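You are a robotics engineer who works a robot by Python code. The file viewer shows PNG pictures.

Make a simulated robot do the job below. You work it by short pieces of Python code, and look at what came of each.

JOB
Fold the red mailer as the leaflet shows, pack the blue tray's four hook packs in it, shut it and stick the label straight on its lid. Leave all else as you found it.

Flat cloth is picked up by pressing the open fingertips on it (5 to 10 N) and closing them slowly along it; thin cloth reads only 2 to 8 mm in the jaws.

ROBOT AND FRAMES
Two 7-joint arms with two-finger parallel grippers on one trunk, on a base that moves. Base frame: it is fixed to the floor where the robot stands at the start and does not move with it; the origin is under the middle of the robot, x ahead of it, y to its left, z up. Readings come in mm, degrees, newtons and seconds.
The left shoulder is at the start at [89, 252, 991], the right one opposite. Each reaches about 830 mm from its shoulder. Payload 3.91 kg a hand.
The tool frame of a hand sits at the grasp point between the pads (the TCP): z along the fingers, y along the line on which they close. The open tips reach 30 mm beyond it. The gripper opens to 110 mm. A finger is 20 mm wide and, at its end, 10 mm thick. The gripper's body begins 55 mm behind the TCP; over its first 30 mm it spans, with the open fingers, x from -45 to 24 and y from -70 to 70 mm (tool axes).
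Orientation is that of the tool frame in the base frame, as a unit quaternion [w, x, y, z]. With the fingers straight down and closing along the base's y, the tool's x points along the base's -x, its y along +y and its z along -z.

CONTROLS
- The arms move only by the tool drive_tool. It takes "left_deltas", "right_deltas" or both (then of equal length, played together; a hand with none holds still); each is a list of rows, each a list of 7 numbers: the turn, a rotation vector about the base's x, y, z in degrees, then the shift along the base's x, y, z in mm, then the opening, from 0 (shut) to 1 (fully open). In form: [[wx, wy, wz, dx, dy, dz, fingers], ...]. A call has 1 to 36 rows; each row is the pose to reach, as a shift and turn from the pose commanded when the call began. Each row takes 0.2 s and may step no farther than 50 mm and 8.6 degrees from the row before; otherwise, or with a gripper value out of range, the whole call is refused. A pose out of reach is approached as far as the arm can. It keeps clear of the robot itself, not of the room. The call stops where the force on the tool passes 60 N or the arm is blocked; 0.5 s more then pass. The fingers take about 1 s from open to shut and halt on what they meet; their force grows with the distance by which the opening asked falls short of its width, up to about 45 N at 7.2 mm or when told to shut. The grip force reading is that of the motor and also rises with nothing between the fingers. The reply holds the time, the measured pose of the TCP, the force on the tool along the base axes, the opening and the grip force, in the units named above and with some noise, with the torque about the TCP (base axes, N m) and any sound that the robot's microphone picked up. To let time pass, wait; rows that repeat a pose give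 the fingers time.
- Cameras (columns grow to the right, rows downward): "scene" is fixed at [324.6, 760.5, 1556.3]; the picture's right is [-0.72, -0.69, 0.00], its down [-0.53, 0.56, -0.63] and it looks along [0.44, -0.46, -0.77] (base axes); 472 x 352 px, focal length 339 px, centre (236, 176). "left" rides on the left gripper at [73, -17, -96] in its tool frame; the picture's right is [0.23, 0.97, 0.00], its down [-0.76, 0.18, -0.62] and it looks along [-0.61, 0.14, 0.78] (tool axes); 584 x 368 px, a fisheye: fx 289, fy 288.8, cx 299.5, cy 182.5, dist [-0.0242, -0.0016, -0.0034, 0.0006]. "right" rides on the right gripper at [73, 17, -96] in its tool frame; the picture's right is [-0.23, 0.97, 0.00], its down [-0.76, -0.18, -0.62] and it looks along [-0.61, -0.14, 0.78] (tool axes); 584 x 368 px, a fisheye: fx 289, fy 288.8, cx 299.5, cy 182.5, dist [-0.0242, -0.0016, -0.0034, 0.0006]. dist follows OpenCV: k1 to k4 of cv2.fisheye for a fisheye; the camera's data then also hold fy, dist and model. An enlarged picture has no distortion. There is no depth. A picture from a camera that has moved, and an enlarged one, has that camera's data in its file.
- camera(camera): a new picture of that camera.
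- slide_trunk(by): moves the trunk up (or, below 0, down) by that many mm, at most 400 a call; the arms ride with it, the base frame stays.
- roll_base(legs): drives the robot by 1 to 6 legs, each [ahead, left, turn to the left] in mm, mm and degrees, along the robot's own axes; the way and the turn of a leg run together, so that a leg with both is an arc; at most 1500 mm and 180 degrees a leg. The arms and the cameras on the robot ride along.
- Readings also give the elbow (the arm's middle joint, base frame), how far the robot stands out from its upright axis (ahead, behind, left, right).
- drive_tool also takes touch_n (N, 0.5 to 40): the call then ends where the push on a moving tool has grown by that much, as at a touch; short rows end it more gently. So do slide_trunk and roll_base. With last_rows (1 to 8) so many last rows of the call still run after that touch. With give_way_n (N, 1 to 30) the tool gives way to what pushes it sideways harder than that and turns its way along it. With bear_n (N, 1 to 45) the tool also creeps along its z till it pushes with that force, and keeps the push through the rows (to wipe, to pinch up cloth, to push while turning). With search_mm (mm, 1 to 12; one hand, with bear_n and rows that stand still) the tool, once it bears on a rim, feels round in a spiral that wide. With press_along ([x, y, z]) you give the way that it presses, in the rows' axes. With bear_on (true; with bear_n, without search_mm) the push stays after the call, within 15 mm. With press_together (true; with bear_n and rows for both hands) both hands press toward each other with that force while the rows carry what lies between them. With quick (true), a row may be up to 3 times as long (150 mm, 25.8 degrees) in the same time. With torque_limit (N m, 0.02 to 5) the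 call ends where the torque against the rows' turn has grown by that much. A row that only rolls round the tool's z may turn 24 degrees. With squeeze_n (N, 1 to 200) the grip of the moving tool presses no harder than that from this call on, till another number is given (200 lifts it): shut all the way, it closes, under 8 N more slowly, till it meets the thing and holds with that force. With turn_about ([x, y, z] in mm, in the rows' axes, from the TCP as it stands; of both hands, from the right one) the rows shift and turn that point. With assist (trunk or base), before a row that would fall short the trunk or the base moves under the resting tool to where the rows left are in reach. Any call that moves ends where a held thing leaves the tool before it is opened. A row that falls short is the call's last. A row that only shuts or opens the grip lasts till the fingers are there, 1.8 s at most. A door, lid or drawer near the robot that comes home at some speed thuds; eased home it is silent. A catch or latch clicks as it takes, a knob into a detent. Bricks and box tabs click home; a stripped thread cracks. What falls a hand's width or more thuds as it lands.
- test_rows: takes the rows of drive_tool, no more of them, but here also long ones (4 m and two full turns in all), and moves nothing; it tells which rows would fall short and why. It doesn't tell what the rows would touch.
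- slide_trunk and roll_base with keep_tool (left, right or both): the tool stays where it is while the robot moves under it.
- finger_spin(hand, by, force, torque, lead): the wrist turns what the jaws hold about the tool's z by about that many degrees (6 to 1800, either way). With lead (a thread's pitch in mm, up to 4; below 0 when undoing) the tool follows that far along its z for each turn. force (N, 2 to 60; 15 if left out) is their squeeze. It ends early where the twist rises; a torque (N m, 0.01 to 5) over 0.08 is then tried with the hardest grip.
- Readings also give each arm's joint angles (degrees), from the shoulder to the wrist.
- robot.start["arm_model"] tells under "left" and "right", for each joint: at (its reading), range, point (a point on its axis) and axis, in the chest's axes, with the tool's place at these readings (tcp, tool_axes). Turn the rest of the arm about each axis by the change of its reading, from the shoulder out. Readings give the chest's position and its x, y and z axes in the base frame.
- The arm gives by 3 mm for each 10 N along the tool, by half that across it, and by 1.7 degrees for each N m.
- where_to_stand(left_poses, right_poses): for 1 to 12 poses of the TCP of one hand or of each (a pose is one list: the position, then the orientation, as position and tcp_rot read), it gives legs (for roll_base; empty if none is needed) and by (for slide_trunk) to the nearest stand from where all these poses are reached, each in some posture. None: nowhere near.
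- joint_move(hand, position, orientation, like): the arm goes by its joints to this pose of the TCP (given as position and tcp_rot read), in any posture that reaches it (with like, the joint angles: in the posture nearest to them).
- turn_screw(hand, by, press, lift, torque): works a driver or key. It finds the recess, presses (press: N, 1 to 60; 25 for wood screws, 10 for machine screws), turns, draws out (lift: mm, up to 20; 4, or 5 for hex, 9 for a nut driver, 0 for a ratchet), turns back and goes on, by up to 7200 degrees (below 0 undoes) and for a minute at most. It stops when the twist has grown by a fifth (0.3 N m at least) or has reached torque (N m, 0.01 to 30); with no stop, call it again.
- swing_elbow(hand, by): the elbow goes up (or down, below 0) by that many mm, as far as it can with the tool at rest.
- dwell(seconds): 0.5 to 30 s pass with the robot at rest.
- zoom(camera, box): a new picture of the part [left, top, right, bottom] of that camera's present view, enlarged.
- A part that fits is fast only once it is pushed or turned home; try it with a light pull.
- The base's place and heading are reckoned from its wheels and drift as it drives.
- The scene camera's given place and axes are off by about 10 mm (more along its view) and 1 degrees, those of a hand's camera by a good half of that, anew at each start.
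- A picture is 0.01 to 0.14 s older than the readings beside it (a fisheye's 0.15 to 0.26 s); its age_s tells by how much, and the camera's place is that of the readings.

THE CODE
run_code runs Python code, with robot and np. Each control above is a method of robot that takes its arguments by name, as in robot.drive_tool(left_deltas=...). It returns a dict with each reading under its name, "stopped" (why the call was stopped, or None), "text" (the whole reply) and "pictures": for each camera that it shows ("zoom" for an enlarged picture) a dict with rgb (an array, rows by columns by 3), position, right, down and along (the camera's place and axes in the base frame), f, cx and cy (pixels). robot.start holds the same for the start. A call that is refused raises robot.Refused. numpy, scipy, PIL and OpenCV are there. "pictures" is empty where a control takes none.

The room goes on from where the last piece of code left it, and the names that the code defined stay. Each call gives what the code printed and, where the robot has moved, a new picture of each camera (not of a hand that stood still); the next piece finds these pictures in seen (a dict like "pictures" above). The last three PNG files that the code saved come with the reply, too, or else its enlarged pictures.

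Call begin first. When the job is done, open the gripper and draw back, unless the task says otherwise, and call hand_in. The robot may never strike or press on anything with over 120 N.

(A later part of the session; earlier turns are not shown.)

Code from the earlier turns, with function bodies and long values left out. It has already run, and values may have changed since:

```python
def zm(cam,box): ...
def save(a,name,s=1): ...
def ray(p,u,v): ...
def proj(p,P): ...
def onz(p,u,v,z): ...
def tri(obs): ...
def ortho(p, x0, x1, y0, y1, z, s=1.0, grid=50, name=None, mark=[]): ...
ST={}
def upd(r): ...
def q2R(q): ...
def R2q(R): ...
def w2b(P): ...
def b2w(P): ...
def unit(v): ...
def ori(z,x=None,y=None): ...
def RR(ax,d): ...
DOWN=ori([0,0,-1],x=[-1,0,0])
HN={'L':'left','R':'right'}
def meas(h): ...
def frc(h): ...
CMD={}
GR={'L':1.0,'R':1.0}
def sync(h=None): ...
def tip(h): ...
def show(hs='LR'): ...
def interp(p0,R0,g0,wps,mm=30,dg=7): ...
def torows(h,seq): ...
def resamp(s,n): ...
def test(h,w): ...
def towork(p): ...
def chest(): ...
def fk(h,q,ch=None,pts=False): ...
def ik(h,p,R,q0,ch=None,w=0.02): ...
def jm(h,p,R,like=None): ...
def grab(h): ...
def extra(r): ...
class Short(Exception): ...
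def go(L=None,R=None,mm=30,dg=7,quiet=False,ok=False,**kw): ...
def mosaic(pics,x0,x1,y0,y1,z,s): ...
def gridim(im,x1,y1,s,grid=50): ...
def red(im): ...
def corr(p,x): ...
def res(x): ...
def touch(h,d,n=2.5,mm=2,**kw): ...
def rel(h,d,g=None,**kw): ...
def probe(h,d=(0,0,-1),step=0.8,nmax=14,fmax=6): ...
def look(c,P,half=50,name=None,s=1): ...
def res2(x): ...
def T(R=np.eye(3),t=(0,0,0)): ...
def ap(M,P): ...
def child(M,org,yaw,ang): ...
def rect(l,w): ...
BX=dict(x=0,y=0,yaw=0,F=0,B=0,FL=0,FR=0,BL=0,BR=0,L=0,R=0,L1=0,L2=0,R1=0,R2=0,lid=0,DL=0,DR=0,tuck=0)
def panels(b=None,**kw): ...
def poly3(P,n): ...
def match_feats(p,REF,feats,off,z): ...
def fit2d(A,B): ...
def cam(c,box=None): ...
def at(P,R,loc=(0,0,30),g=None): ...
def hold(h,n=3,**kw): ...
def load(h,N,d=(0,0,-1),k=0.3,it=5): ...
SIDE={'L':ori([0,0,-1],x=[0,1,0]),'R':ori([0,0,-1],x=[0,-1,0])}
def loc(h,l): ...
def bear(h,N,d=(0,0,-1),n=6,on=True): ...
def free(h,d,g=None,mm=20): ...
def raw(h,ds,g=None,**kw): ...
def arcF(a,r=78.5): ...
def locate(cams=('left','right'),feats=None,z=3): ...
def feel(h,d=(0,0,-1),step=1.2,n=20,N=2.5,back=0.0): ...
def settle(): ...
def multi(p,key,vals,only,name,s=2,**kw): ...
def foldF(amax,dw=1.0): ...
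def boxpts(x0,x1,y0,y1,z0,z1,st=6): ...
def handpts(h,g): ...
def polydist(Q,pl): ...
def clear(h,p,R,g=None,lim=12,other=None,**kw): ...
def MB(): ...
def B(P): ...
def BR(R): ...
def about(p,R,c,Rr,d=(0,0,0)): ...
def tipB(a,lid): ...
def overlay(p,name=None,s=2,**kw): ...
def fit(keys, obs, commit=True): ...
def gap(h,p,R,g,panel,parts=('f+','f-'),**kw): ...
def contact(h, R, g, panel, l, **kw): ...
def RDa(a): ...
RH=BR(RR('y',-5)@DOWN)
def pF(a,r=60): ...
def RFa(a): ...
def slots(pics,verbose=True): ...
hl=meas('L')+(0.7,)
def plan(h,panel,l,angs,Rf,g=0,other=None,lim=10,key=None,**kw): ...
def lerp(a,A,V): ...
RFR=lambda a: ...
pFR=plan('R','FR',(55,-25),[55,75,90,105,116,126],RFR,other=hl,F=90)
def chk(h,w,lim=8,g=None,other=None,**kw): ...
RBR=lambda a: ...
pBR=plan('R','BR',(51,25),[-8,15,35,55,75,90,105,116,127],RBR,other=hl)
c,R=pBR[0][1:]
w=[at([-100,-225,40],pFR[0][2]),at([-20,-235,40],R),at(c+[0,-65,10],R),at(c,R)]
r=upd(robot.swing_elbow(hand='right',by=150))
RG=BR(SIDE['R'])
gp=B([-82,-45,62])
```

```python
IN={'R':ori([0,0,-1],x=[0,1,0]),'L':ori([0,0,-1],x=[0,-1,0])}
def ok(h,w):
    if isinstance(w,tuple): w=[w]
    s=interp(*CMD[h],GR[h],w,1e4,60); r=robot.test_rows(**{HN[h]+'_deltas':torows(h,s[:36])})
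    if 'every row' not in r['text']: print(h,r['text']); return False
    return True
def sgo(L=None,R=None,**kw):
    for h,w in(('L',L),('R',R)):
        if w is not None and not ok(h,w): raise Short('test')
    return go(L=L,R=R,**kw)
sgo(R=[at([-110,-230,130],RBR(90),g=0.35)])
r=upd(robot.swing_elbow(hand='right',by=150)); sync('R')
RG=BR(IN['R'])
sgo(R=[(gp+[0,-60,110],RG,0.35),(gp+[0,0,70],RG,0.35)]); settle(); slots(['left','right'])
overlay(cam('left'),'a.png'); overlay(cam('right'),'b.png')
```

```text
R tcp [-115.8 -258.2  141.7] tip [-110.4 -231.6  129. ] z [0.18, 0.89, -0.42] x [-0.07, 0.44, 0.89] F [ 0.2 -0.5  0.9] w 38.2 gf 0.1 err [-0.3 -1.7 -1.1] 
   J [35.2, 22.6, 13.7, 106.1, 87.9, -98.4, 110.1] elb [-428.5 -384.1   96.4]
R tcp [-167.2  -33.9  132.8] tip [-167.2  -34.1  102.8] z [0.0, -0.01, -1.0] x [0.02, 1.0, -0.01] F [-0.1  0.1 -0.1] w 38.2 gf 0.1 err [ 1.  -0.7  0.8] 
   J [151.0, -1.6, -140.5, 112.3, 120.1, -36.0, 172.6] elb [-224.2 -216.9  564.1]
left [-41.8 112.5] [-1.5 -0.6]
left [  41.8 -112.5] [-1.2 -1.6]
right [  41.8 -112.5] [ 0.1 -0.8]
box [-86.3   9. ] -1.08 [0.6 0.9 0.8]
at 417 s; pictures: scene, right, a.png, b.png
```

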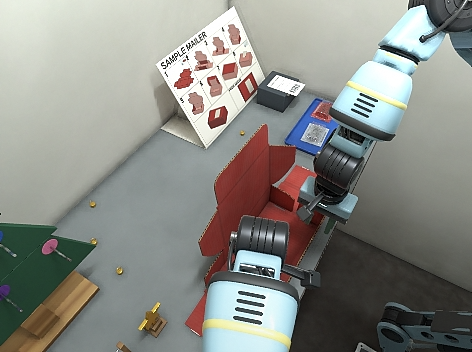

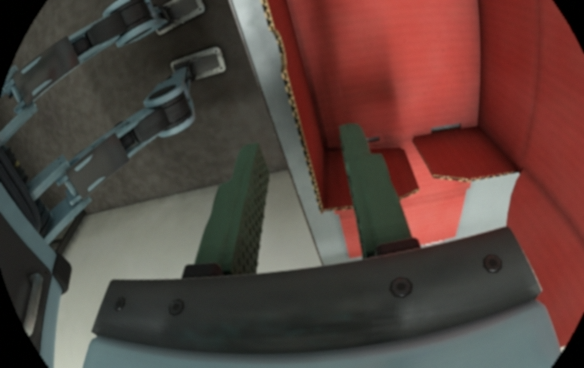

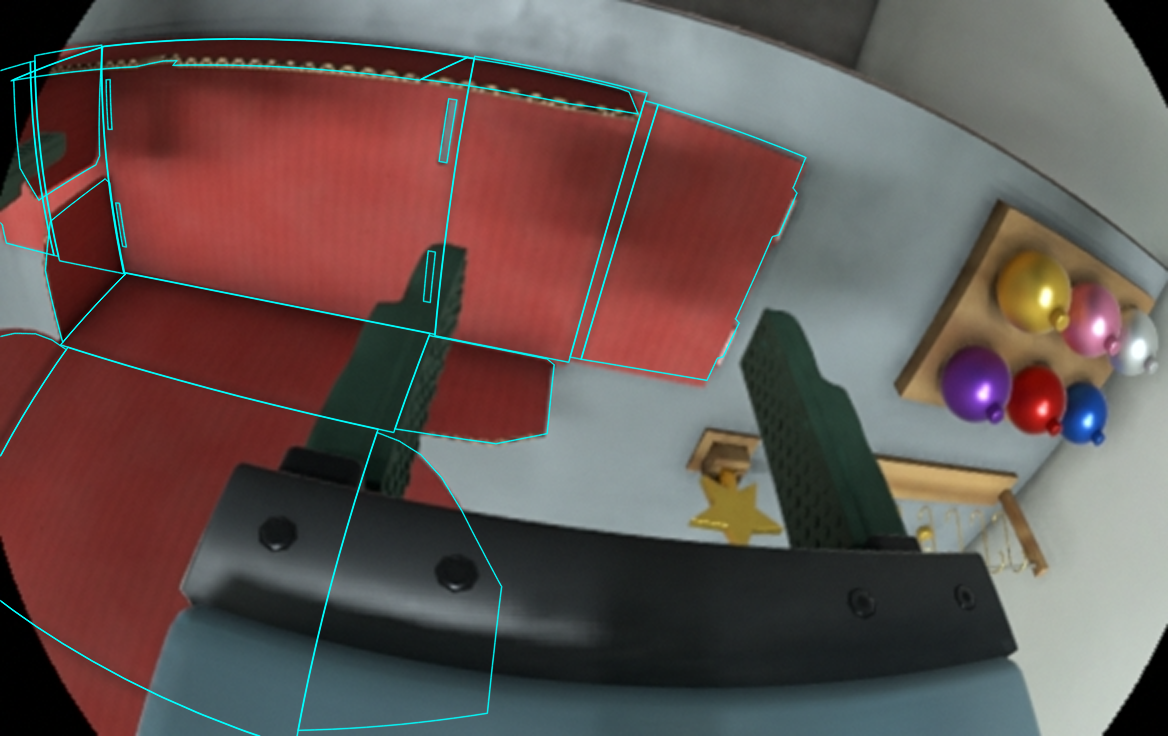

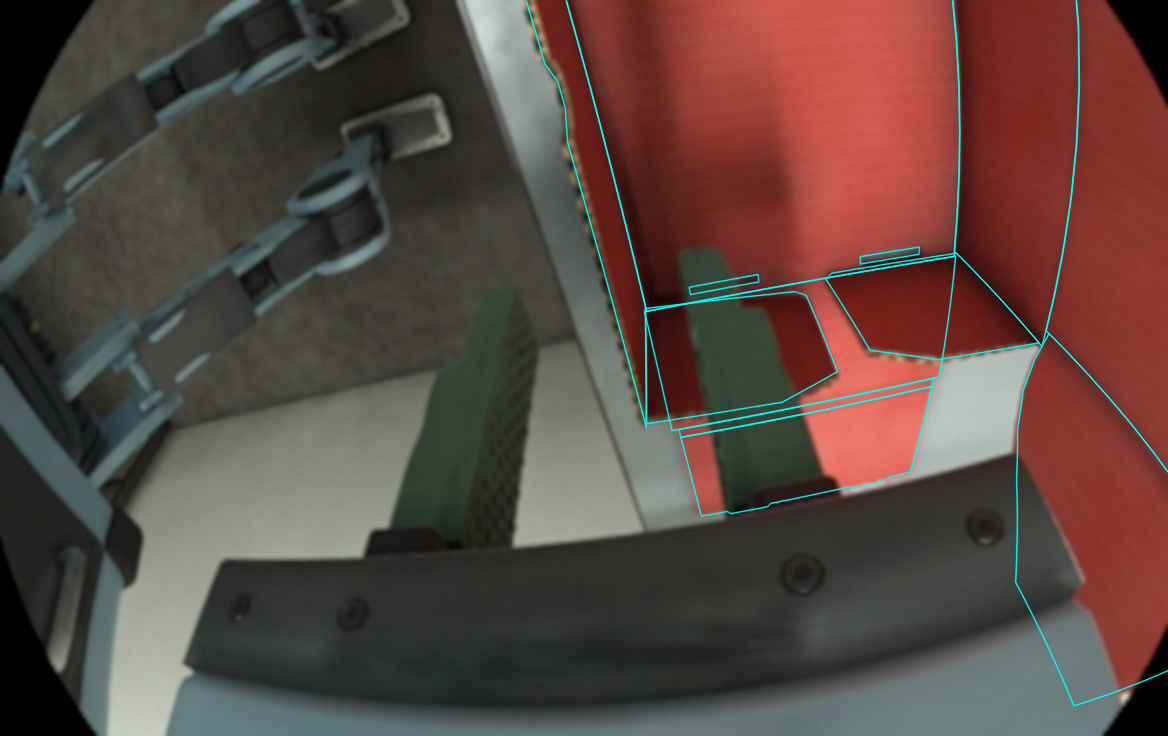

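```python
RG=BR(SIDE['R']); gp=B([-82,-45,62])
sgo(R=[(gp+[0,-30,90],DOWN,0.35),(gp+[0,0,70],RG,0.35)])
r=upd(robot.swing_elbow(hand='right',by=-(b2w(ST['right_elbow'])[2]-340))); sync('R'); show('R')
```

```text
R right hand would fall short: row 4 (row 4: joint 3, 7 at its end (1 is at the shoulder); short by 10.0 mm and 168.0 degrees; another posture of the arm reaches the last pose; with assist the robot looks for a place from which the rows are in reach)
Traceback (most recent call last):
  File "code74", line 2, in <module>
    sgo(R=[(gp+[0,-30,90],DOWN,0.35),(gp+[0,0,70],RG,0.35)])
    ~~~^^^^^^^^^^^^^^^^^^^^^^^^^^^^^^^^^^^^^^^^^^^^^^^^^^^^^
  File "code73", line 9, in sgo
    if w is not None and not ok(h,w): raise Short('test')
                                      ^^^^^^^^^^^^^^^^^^^
Short: test
at 417 s; pictures: scene
```

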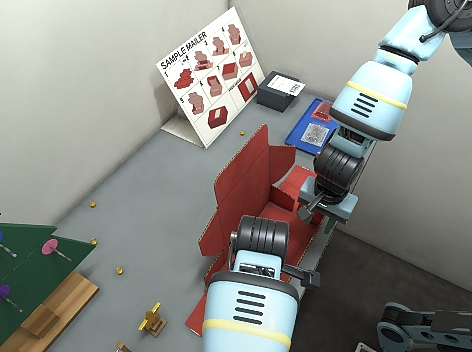

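```python
sgo(R=[(gp+[0,-30,90],DOWN,0.35)]); sgo(R=[(gp+[0,0,70],RG,0.35)])
r=upd(robot.swing_elbow(hand='right',by=-(b2w(ST['right_elbow'])[2]-340))); sync('R'); show('R')
```

```text
R tcp [-170.3  -63.4  151.1] tip [-170.2  -63.3  121.1] z [0.0, 0.01, -1.0] x [-1.0, 0.0, -0.0] F [-1.2 -0.2 -1. ] w 38.2 gf 0.0 err [-1.2  1.  -0.9] 
   J [140.0, 17.3, -125.5, 116.9, 100.9, -55.6, 89.3] elb [-206.9 -322.3  512.6]
R tcp [-169.5  -34.9  133.7] tip [-169.4  -34.9  103.7] z [0.0, -0.0, -1.0] x [-0.02, -1.0, 0.0] F [ 0.   0.6 -0.6] w 38.2 gf 0.0 err [-0.4 -0.4  1.7] 
   J [133.5, 14.4, -120.2, 112.9, 97.2, -60.3, 3.4] elb [-190.4 -305.5  471.8]
R tcp [-169.6  -34.7  133.4] tip [-169.6  -34.7  103.4] z [0.0, 0.0, -1.0] x [-0.02, -1.0, 0.0] F [-0.8 -1.2  0.4] w 38.2 gf 0.1 err [0. 0. 0.] 
   J [106.6, 21.8, -92.6, 112.5, 80.2, -87.6, 2.3] elb [-193.  -341.4  341.1]
at 425 s; pictures: scene, right
```

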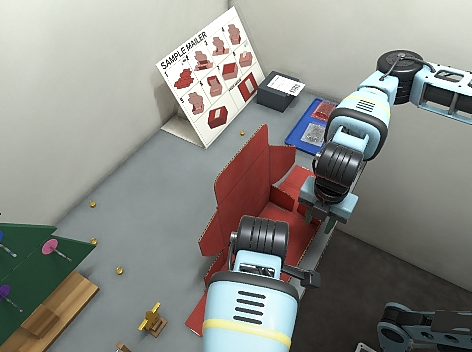

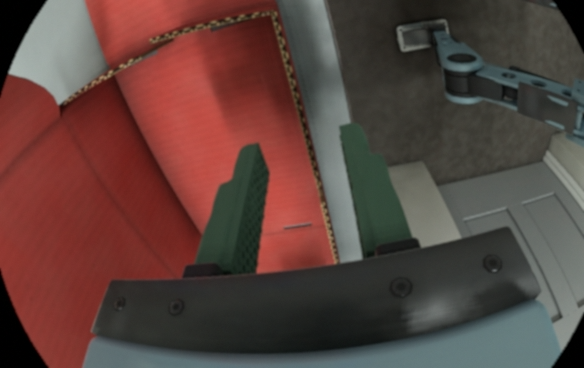

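```python
gp=B([-80,-45,60])
sgo(R=[(gp,RG,0.35)],quiet=True); go(R=[(gp,RG,0)]*2,squeeze_n=20)
def carry(h,x,y,yaw,lift=0.0,**kw):
    M0=MB(); BX.update(x=x,y=y,yaw=yaw); D=MB()@np.linalg.inv(M0); p,R=CMD[h]
    q=ap(D,p); w=[(q+[0,0,lift],D[:3,:3]@R)]
    if lift: w=[(p+[0,0,lift],R)]+w+[(q,D[:3,:3]@R)]
    return sgo(**{h:w},mm=8,dg=2,**kw)
carry('R',-154,-8,0)
go(R=[CMD['R']+(0.35,)]*2,quiet=True); rel('R',[0,0,75],quiet=True); settle(); slots(['left','right'])
overlay(cam('left'),'a.png'); overlay(cam('right'),'b.png')
```

```text
R tcp [-166.5  -34.5   59.8] tip [-166.5  -34.4   29.8] z [0.0, 0.0, -1.0] x [-0.02, -1.0, -0.0] F [ 0.6 -0.1  0.5] w 2.6 gf 19.1 err [ 0.6  0.  -0.2] 
   J [99.7, 20.8, -97.4, 107.7, 71.8, -82.4, 0.7] elb [-197.6 -337.7  299.1]
R tcp [-234.   -53.1   60.9] tip [-233.9  -53.1   30.9] z [0.0, 0.0, -1.0] x [-0.01, -1.0, -0.0] F [-0.3  0.2  0.8] w 2.6 gf 18.6 err [-0.  -0.1  0.9] 
   J [98.7, 24.5, -100.2, 122.2, 67.4, -84.1, 10.9] elb [-207.1 -359.   293.9]
left [ 41.8 112.5] [-1.9 -0.6]
left [  41.8 -112.5] [-2.3 -0.7]
box [-156.1   -8.6] -0.11 [0. 0.]
at 433 s; pictures: scene, right, a.png, b.png
```

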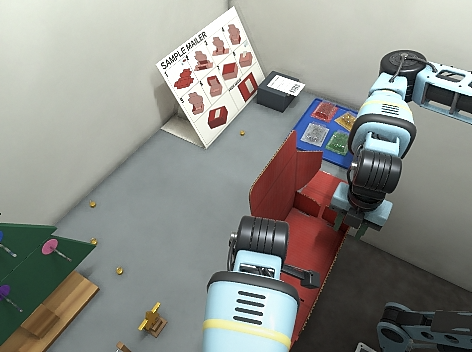

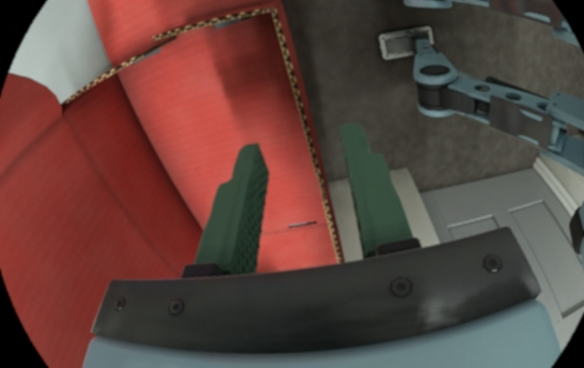

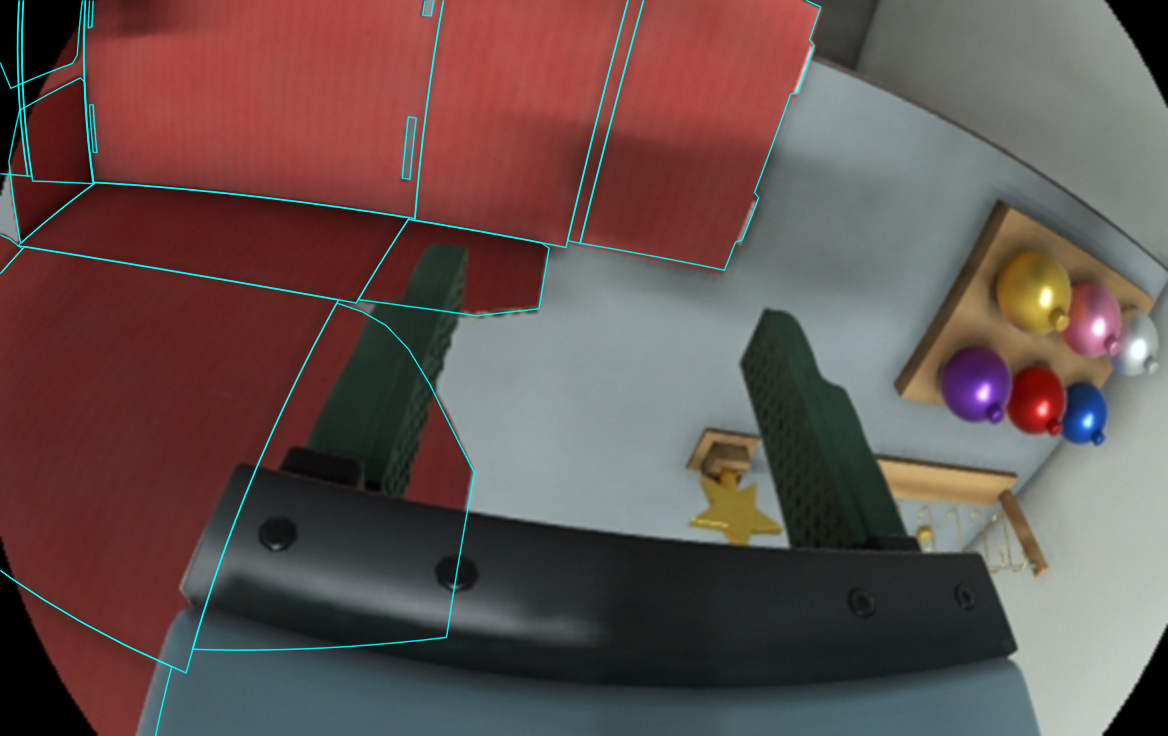

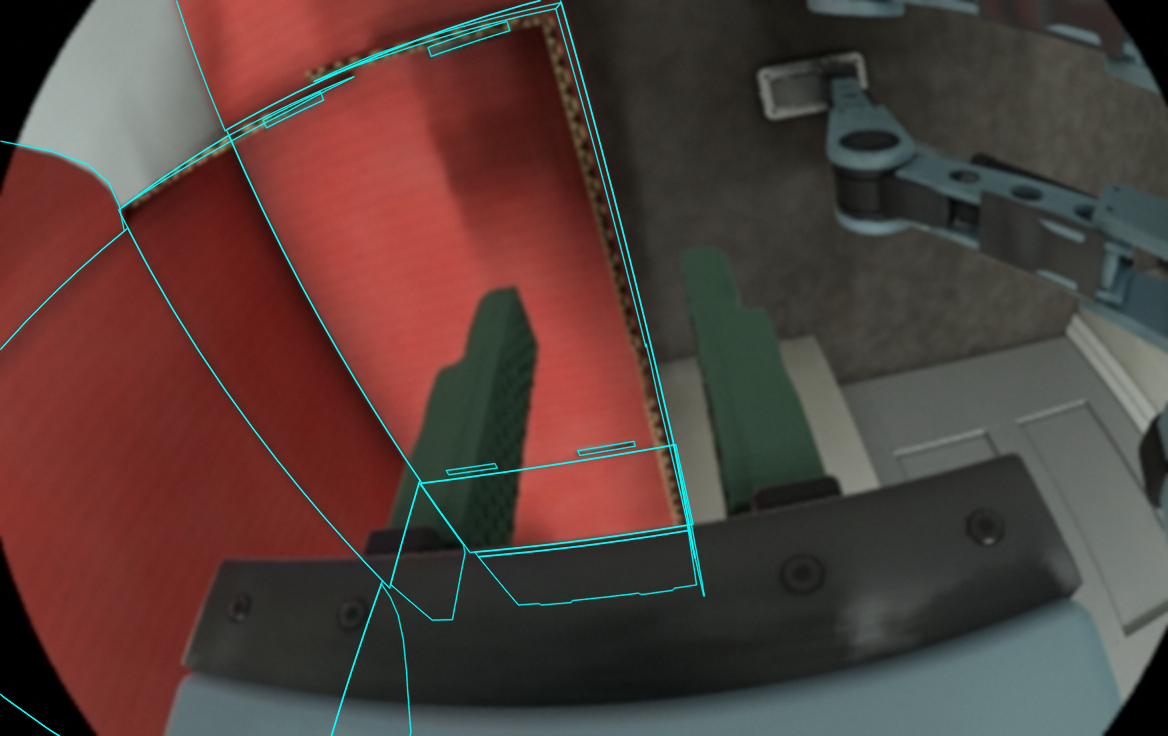

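```python
BX.update(x=-155.3,F=88)
hr=at(B([-4,-10,3]),BR(SIDE['R']),g=0.55)
print([s for s in clear('R',*hr) if 'floor' not in s and 'table' not in s])
sgo(R=[at(B([-4,-10,110]),hr[1],g=0.55),at(B([-4,-10,8]),hr[1])],quiet=True); bear('R',22,n=8)
MY=np.diag([1,-1,1.])
def side(h,z,x=(0,0,1)):
    s=MY if h=='L' else np.eye(3); return BR(ori(s@np.asarray(z,float),x=s@np.asarray(x,float)))
RFL=lambda a: side('L',lerp(a,[0,60,125],[(0.1,0.55,-0.8),(0.15,0.65,-0.72),(0.2,0.8,-0.52)]),[-0.15,0,1])
pFL=plan('L','FL',(55,25),[-10,15,35,55,75,90,105,116,127],RFL,other=hr)
RBL=lambda a: side('L',lerp(a,[0,50,125],[(-0.1,0.8,-0.56),(0.0,0.85,-0.47),(0.3,0.88,-0.37)]),[-0.2*a/125,0,1])
pBL=plan('L','BL',(51,-25),[-8,15,35,55,75,90,105,116,126],RBL,other=hr,FL=90)
c,R=pFL[0][1:]
wl=[at([-200,230,110],R,g=0),at(c+[-12,20,70],R),at(c,R)]; chk('L',wl,other=hr); print(ok('L',wl+[at(c,R) for a,c,R in pFL]))
```

```text
['body/F 10']
R bear tip [-159.5  -18.5    2.3] F [-2.3 -5.5 21.5]
-10 [-263.9  158.4   25. ] []
15 [-233.3  164.    26.1] []
35 [-215.   160.4   26.7] []
55 [-197.7  149.6   27.3] []
75 [-184.9  131.5   27.7] []
90 [-180.5  116.8   27.9] []
105 [-179.4  104.2   27.9] []
116 [-180.6   94.6   27.9] []
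127 [-183.7   84.9   27.8] []
-8 [-50.9 155.3  25.6] []
15 [-75.5 160.   26. ] []
35 [-93.6 156.6  26.3] []
55 [-110.2  146.1   26.6] []
75 [-121.9  129.6   26.8] []
90 [-126.1  114.6   26.9] []
105 [-126.1  100.3   26.9] []
116 [-124.2   91.6   26.9] []
126 [-121.1   83.8   26.8] []
L left hand would fall short: row 3 (row 3: joint 4 at its end (1 is at the shoulder); short by 13.0 mm and 0.0 degrees; another posture of the arm reaches the last pose; with assist the robot looks for a place from which the rows are in reach)
False
at 437 s; pictures: scene, right
```

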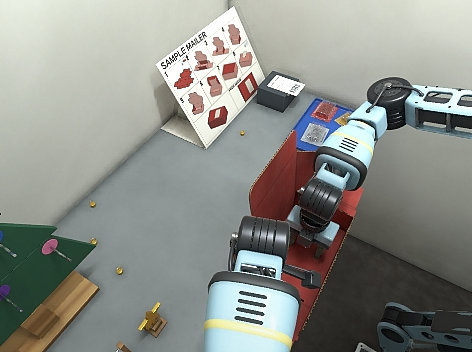

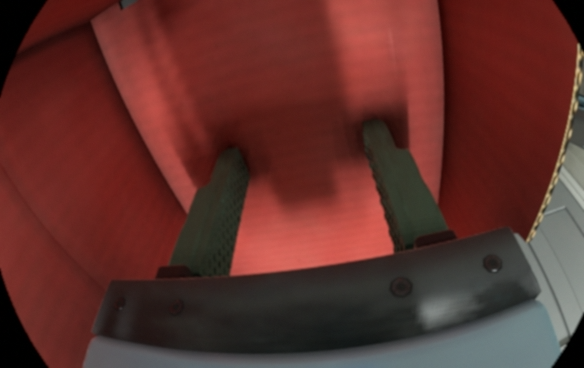

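```python
RFL=lambda a: side('L',lerp(a,[0,60,125],[(0.05,0.7,-0.7),(0.15,0.7,-0.68),(0.2,0.8,-0.52)]),[-0.15,0,1])
pFL=plan('L','FL',(55,25),[-6,15,35,55,75,90,105,116,127],RFL,other=hr)
c,R=pFL[0][1:]
wl=[at([-190,235,70],R,g=0),at([-255,225,40],R),at(c,R)]; chk('L',wl,other=hr)
if ok('L',wl+[at(c,R) for a,c,R in pFL]):
    go(L=wl); go(L=[at(c,R) for a,c,R in pFL[1:]],mm=8,quiet=True); hold('L'); print(frc('L'))
    overlay(cam('left'),'a.png',FL=127)
    go(L=[at(c,R) for a,c,R in pFL[:2:-1]],mm=10,quiet=True); sgo(L=at([-160,200,50],RBL(60))); settle()
    overlay(cam('left'),'b.png',FL=90)
```

```text
-6 [-260.4  160.3   25.1] []
15 [-232.8  163.8   26.1] []
35 [-214.6  160.1   26.7] []
55 [-197.4  149.2   27.3] []
75 [-184.8  131.1   27.8] []
90 [-180.5  116.5   27.9] []
105 [-179.5  104.1   27.9] []
116 [-180.6   94.5   27.9] []
127 [-183.7   84.9   27.8] []
   [-261.9  181.5   46.3] ['f-/FL 8']
L tcp [-261.9  181.3   45.7] tip [-260.2  160.    24.6] z [0.05, -0.71, -0.7] x [-0.16, -0.7, 0.7] F [-0.1  0.2  0.6] w 0.0 gf 0.2 err [ 0.  -0.2 -0.6] 
   J [78.0, 71.5, -94.7, 130.1, 83.5, -28.3, 126.6] elb [-406.8  562.9  308.7]
[-0.3  1.6  0.2]
L tcp [-162.4  228.6   63.2] tip [-161.1  202.2   49.1] z [0.04, -0.88, -0.47] x [-0.09, -0.47, 0.88] F [-0.4  0.7  0.1] w 0.0 gf 0.1 err [-1.2  2.2 -0.9] 
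   J [68.8, 67.6, -74.9, 105.0, 137.4, -42.8, 79.9] elb [-401.9  554.   284.4]
at 451 s; pictures: scene, left, a.png, b.png
```

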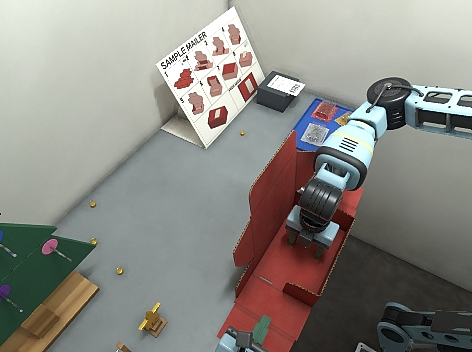

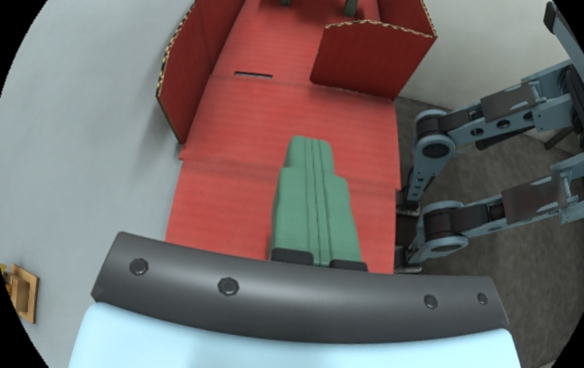

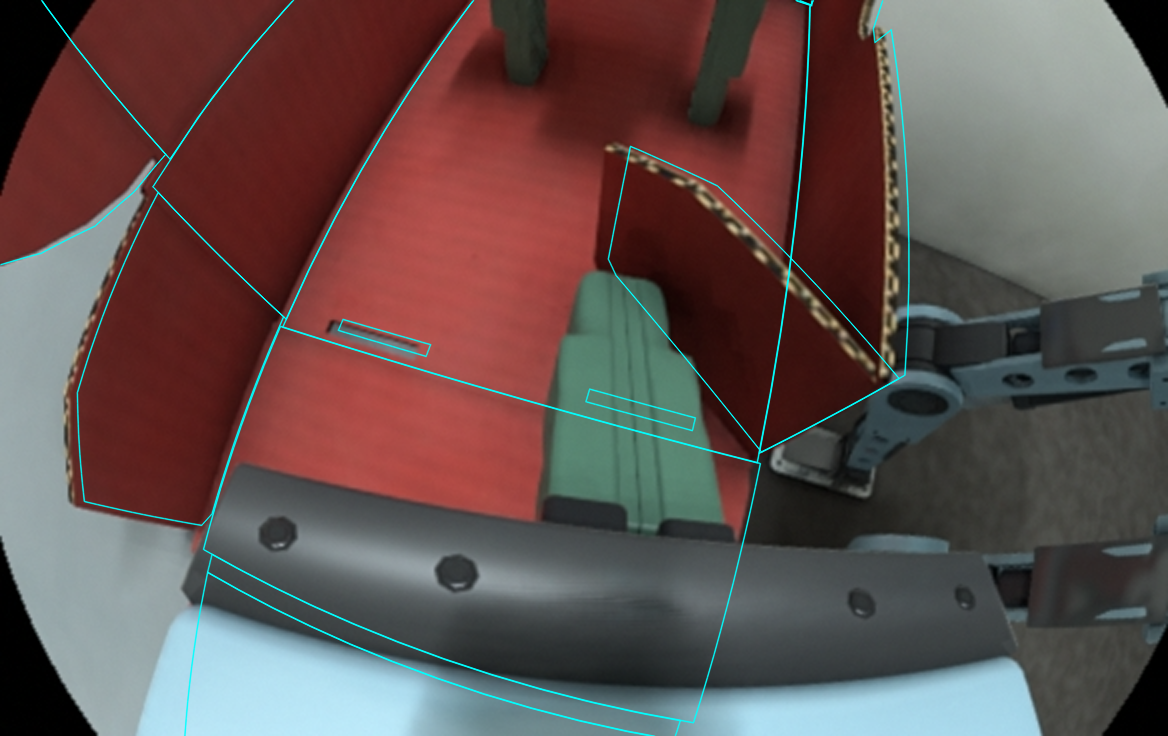

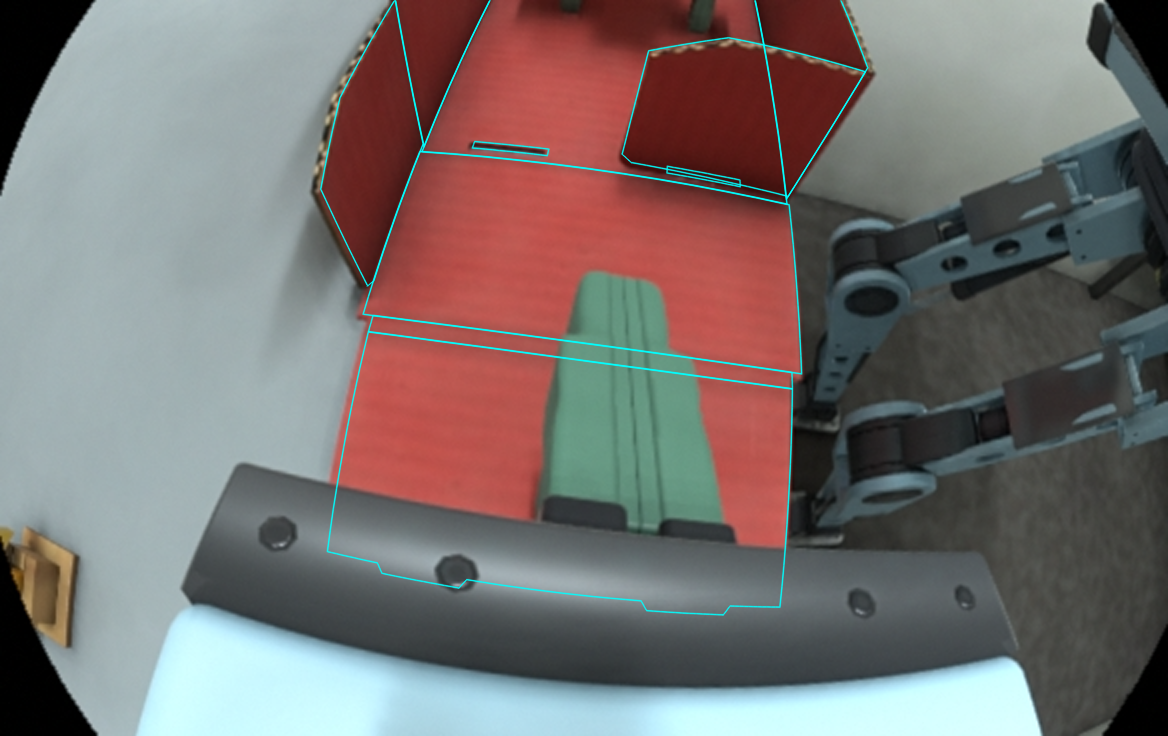

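```python
BX.update(FL=89,x=-154.8,y=-8)
RBL=lambda a: side('L',lerp(a,[0,50,125],[(0.05,0.8,-0.58),(0.0,0.85,-0.47),(0.3,0.88,-0.37)]),[-0.2*a/125,0,1])
pBL=plan('L','BL',(51,-25),[-5,15,35,55,75,90,105,116,126],RBL,other=hr)
c,R=pBL[0][1:]
wl=[at([-100,210,35],R),at([c[0],208,30],R),at(c,R)]; chk('L',wl,other=hr,lim=10)
if ok('L',wl+[at(c,R) for a,c,R in pBL]):
    go(L=wl); go(L=[at(c,R) for a,c,R in pBL[1:]],mm=8,quiet=True); hold('L'); print(frc('L'))
    overlay(cam('left'),'a.png',BL=126)
    go(L=[at(c,R) for a,c,R in pBL[:2:-1]],mm=10,quiet=True); sgo(L=at([-160,180,50],RBL(60))); settle()
    overlay(cam('left'),'b.png',BL=90)
```

```text
-5 [-49.5 156.8  25.6] ['body/star 8']
15 [-74.  160.8  26. ] []
35 [-93.  157.2  26.3] []
55 [-109.7  146.7   26.6] []
75 [-121.4  130.2   26.8] []
90 [-125.6  115.1   26.9] []
105 [-125.6  100.9   26.9] []
116 [-123.7   92.1   26.9] []
126 [-120.6   84.4   26.8] []
   [-51.  232.3  47.6] ['body/star 4']
   [-51.  219.5  46.5] ['body/star 5']
   [-51.  206.7  45.4] ['body/star 6']
   [-51.  193.9  44.3] ['f+/BL 7', 'body/star 7']
   [-51.  181.1  43.1] ['f+/BL 6', 'body/star 8']
L tcp [-50.8 183.   43.1] tip [-49.3 158.7  25.6] z [0.05, -0.81, -0.58] x [0.05, -0.58, 0.81] F [-0.3 -0.3  0.7] w 0.0 gf 0.1 err [ 0.1  1.9 -0. ] 
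   J [81.1, 48.7, -80.0, 84.3, 126.4, -47.0, 99.2] elb [-307.   485.1  258.8]
[-1.   0.6  1.2]
L tcp [-161.9  208.5   63.1] tip [-160.7  182.2   48.8] z [0.04, -0.88, -0.48] x [-0.09, -0.48, 0.87] F [0.7 0.4 0.9] w 0.0 gf 0.1 err [-0.7  2.1 -1. ] 
   J [68.3, 65.5, -74.2, 106.4, 133.5, -41.0, 84.2] elb [-393.2  548.   275.6]
at 462 s; pictures: scene, left, a.png, b.png
```

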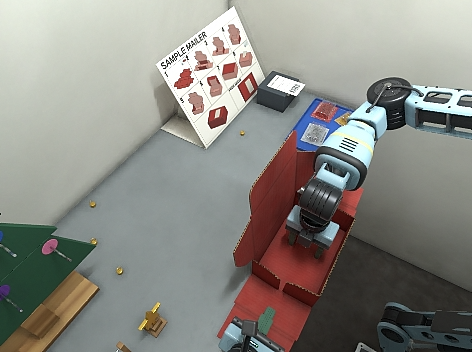

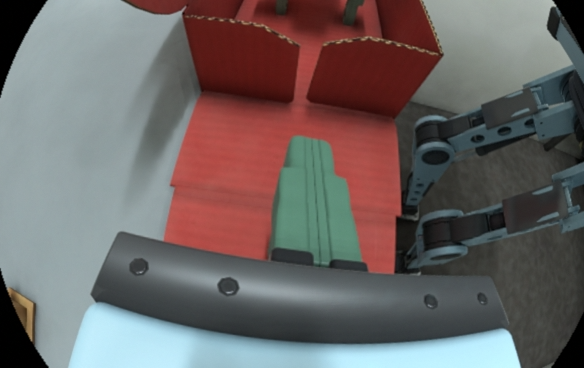

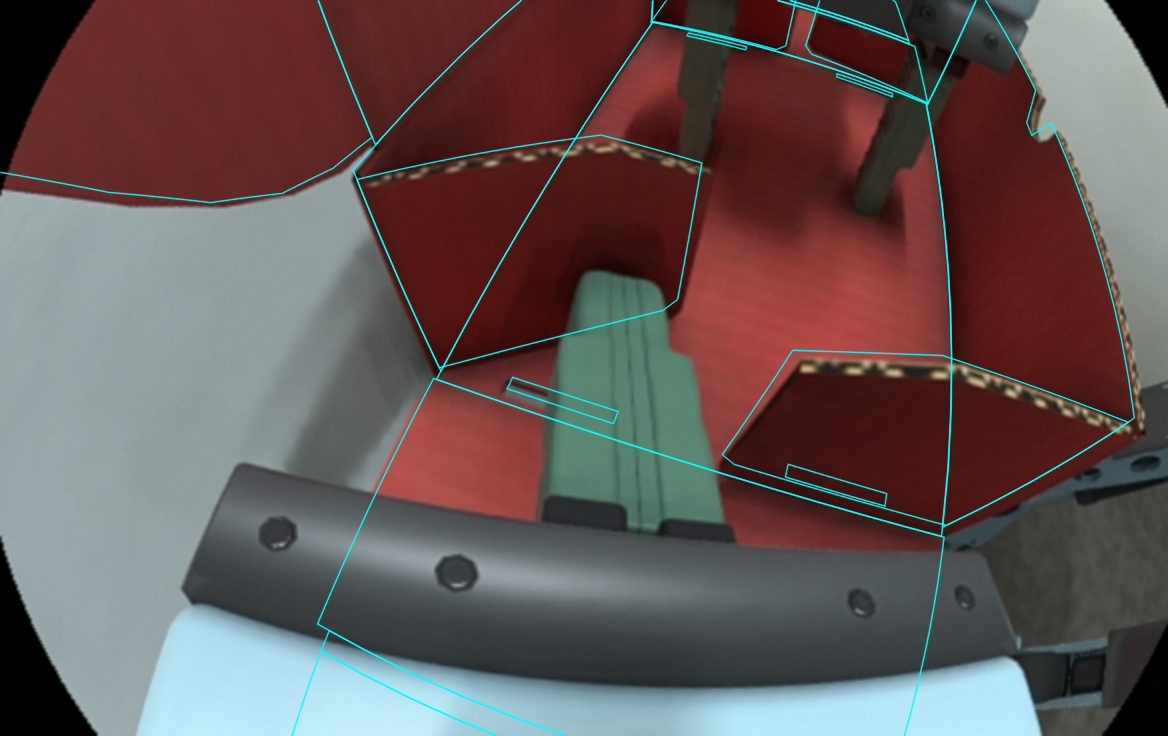

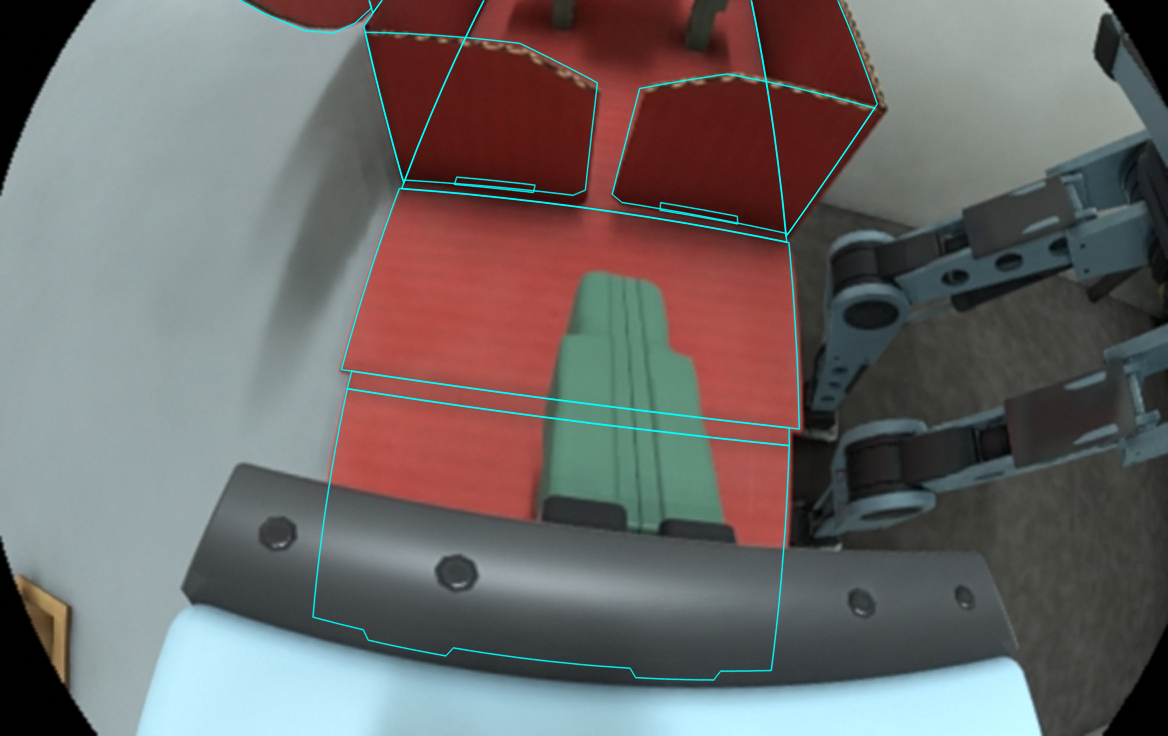

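```python
BX.update(BL=90,FL=89,x=-155,y=-8)
def RSA(h,a):
    z=lerp(a,[0,25,90],[(0.7,0.0,-0.7),(0.6,0.3,-0.72),(0.25,0.65,-0.7)]); s=MY if h=='L' else np.eye(3)
    return BR(ori(s@z,x=[-1,0,0]))
def planA(h,other):
    sg=1 if h=='L' else -1; out=[]
    for a in(0,10,20,32,45,60,75,84,89):
        R=RSA(h,a); ly=sg*np.interp(a,[0,20,45,90],[66,62,45,35]); c=contact(h,R,0,h,(62,ly),**{h:a}); out.append((a,c,R))
        print(a,c,[s for s in clear(h,*at(c,R,g=0),other=other,lim=10,**{h:a}) if not(s[0]=='f' and '/'+h+' ' in s)])
    return out
pA=planA('L',hr); c,R=pA[0][1:]
wl=[at([-215,185,50],RSA('L',60)),at([-255,180,25],RSA('L',10)),at(c+[-35,0,0],R),at(c+[-30,0,-8],R),at(c+[0,0,-8],R)]
chk('L',wl,other=hr); print(ok('L',wl),ok('L',wl+[at(c,R) for a,c,R in pA]))
```

```text
0 [-220.7  173.1  -29.9] ['f+/L1 3', 'f+/L2 9', 'f+/table 8', 'f-/table 8']
10 [-218.6  179.1  -27.3] ['f+/L1 8', 'f+/L2 9', 'f+/table 6', 'f-/L1 9', 'f-/table 6']
20 [-216.6  183.8  -17.4] ['f+/L1 10', 'f+/L2 9', 'f+/table 3', 'f-/L1 5', 'f-/L2 7', 'f-/table 3']
32 [-208.5  180.3    7.3] ['f+/L2 2', 'f+/table 4', 'f-/L1 -1', 'f-/L2 -1', 'f-/table 8', 'body/L2 4']
45 [-199.7  170.6   29.2] ['f+/L2 1', 'f-/L1 -1', 'f-/L2 -1', 'body/L2 -1']
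60 [-196.4  155.4   47. ] ['f-/L1 0', 'f-/L2 1', 'body/L2 -1']
75 [-193.1  138.9   57.7] ['f-/L1 4', 'f-/L2 5', 'body/L2 -1']
84 [-191.1  128.9   61.5] ['f-/FL 9', 'f-/L1 8', 'f-/L2 8', 'body/L2 1']
89 [-190.   123.    62.8] ['f-/FL 4', 'f-/L1 9', 'body/L2 9']
   [-241.9  173.2  -16.6] ['f+/L 5', 'f-/L 5']
L left hand would fall short: row 3, 4 (row 3: joint 4 at its end (1 is at the shoulder); short by 44.0 mm and 25.0 degrees; another posture of the arm reaches the last pose; with assist the robot looks for a place from which the rows are in reach)
L left hand would fall short: row 3, 4 (row 3: joint 4 at its end (1 is at the shoulder); short by 44.0 mm and 25.0 degrees; another posture of the arm reaches the last pose; with assist the robot looks for a place from which the rows are in reach)
False False
at 462 s; pictures: scene
```

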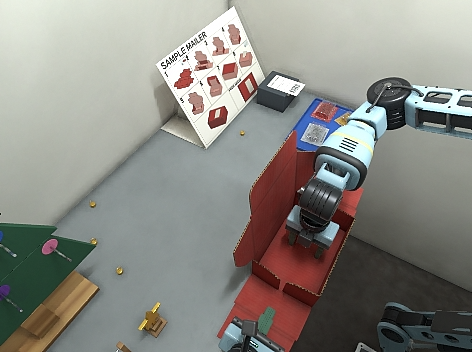

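```python
free('R',[0,0,30])
r=upd(robot.roll_base(legs=[[-80,0,0]],keep_tool='both')); print(extra(r),r['stopped']); sync(); show(); print(chest()[0])
settle(); overlay(cam('left'),'a.png')
def RSA(h,a):
    z=lerp(a,[0,45,90],[(0.7,0.0,-0.7),(0.75,0.2,-0.6),(0.65,0.5,-0.5)]); s=MY if h=='L' else np.eye(3)
    return BR(ori(s@z,x=[-1,0,0]))
def planA(h,other):
    sg=1 if h=='L' else -1; out=[]
    for a in(0,10,20,32,45,60,75,84,89):
        R=RSA(h,a); ly=sg*np.interp(a,[0,20,45,90],[68,68,58,50]); c=contact(h,R,0,h,(56,ly),**{h:a}); out.append((a,c,R))
        print(a,c,[s for s in clear(h,*at(c,R,g=0),other=other,lim=8,**{h:a}) if not(s[0]=='f' and '/'+h+' ' in s)])
    return out
pA=planA('L',hr); c,R=pA[0][1:]
wl=[at([-215,185,50],RSA('L',90)),at([-260,175,25],RSA('L',10)),at([-260,c[1],c[2]-8],R),at(c+[0,0,-8],R)]
chk('L',wl,other=hr); print(ok('L',wl),ok('L',wl+[at(c,R) for a,c,R in pA]))
```

```text
[] None
L tcp [-159.4  206.9   61.9] tip [-158.2  180.4   47.8] z [0.04, -0.88, -0.47] x [-0.08, -0.47, 0.88] F [ 0.  -0.4 -0.1] w 0.0 gf 0.1 err [0. 0. 0.] 
   J [74.1, 55.1, -72.7, 89.3, 134.4, -49.8, 84.2] elb [-424.5  512.9  254.5]
R tcp [-158.9  -19.4   52.2] tip [-159.   -19.3   22.2] z [-0.0, 0.0, -1.0] x [-0.0, -1.0, -0.0] F [-0.  -0.1 -0.1] w 60.8 gf 0.0 err [0. 0. 0.] 
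   J [100.2, 14.5, -95.0, 86.3, 75.8, -80.3, -15.9] elb [-270.5 -303.7  302.2]
[-606.3    3.5  398.8]
0 [-222.7  167.1  -29.5] []
10 [-222.7  171.8  -20.8] []
20 [-222.7  174.5   -9.4] []
32 [-217.8  176.5    2.1] []
45 [-212.7  171.8   19.5] ['f-/L1 3', 'f-/L2 7']
60 [-210.   154.3   40.8] ['f-/L1 -0', 'f-/L2 -0']
75 [-207.4  138.7   51.6] ['f-/L1 5', 'f-/L2 7']
84 [-205.8  130.7   55.3] []
89 [-204.9  125.6   56.8] ['f-/FL 4']
   [-243.9  167.2  -16.3] ['f+/L 6', 'f-/L 6']
True True
at 466 s; pictures: scene, right, a.png
```

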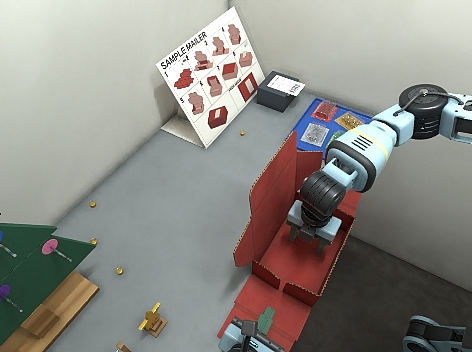

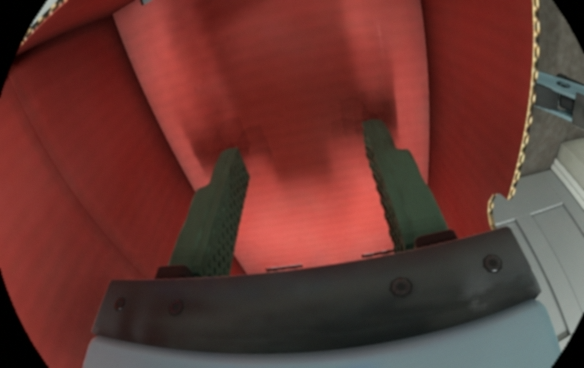

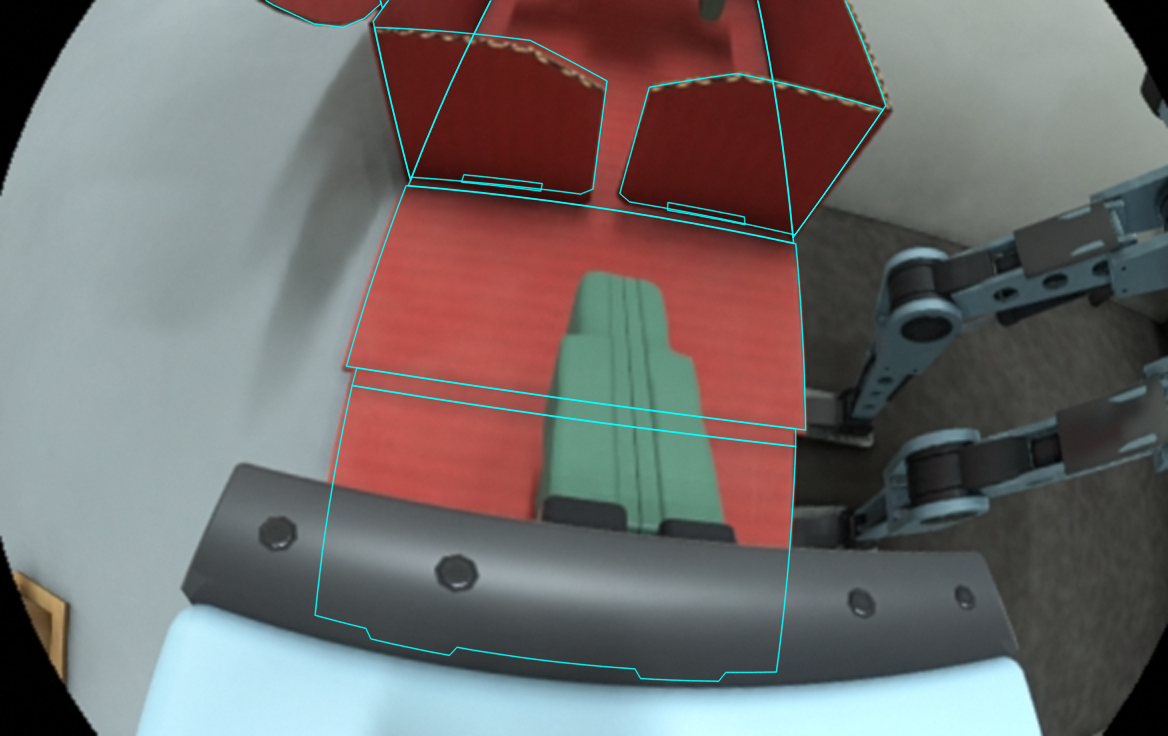

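```python
go(R=at(B([-4,-10,8]),hr[1]),quiet=True); bear('R',22,n=8)
go(L=wl[:3],quiet=True); go(L=wl[3],mm=8)
for a,c,R in pA:
    go(L=at(c,R),mm=6,quiet=True); print(a,frc('L'))
hold('L'); print(frc('L'))
overlay(cam('left'),'a.png',L=89); overlay(look('scene',B([0,110,80]),60),'b.png',L=89)
```

```text
R bear tip [-157.1  -18.2    1.8] F [-0.9 -4.4 20.8]
L tcp [-246.1  167.7  -15.5] tip [-224.8  167.7  -36.6] z [0.71, -0.0, -0.7] x [-0.7, 0.0, -0.71] F [-0.5  0.2 -0.1] w 0.0 gf 0.1 err [-2.2  0.6  0.8] 
   J [56.9, 43.6, -83.0, 123.9, -8.9, -79.2, 86.4] elb [-450.5  461.1  172.6]
0 [0.4 0.  1.1]
10 [-1.2 -2.1 -1.3]
20 [-1.9 -1.8 -1.8]
32 [-2.2 -1.2 -2.7]
45 [-2.9 -0.8 -3.2]
60 [-1.8  1.6 -2.6]
75 [-1.2  1.2 -2.3]
84 [-0.9  2.  -1.5]
89 [-1.2  3.8 -1.2]
[-1.3  2.1 -2.5]
at 484 s; pictures: scene, right, left, a.png, b.png
```

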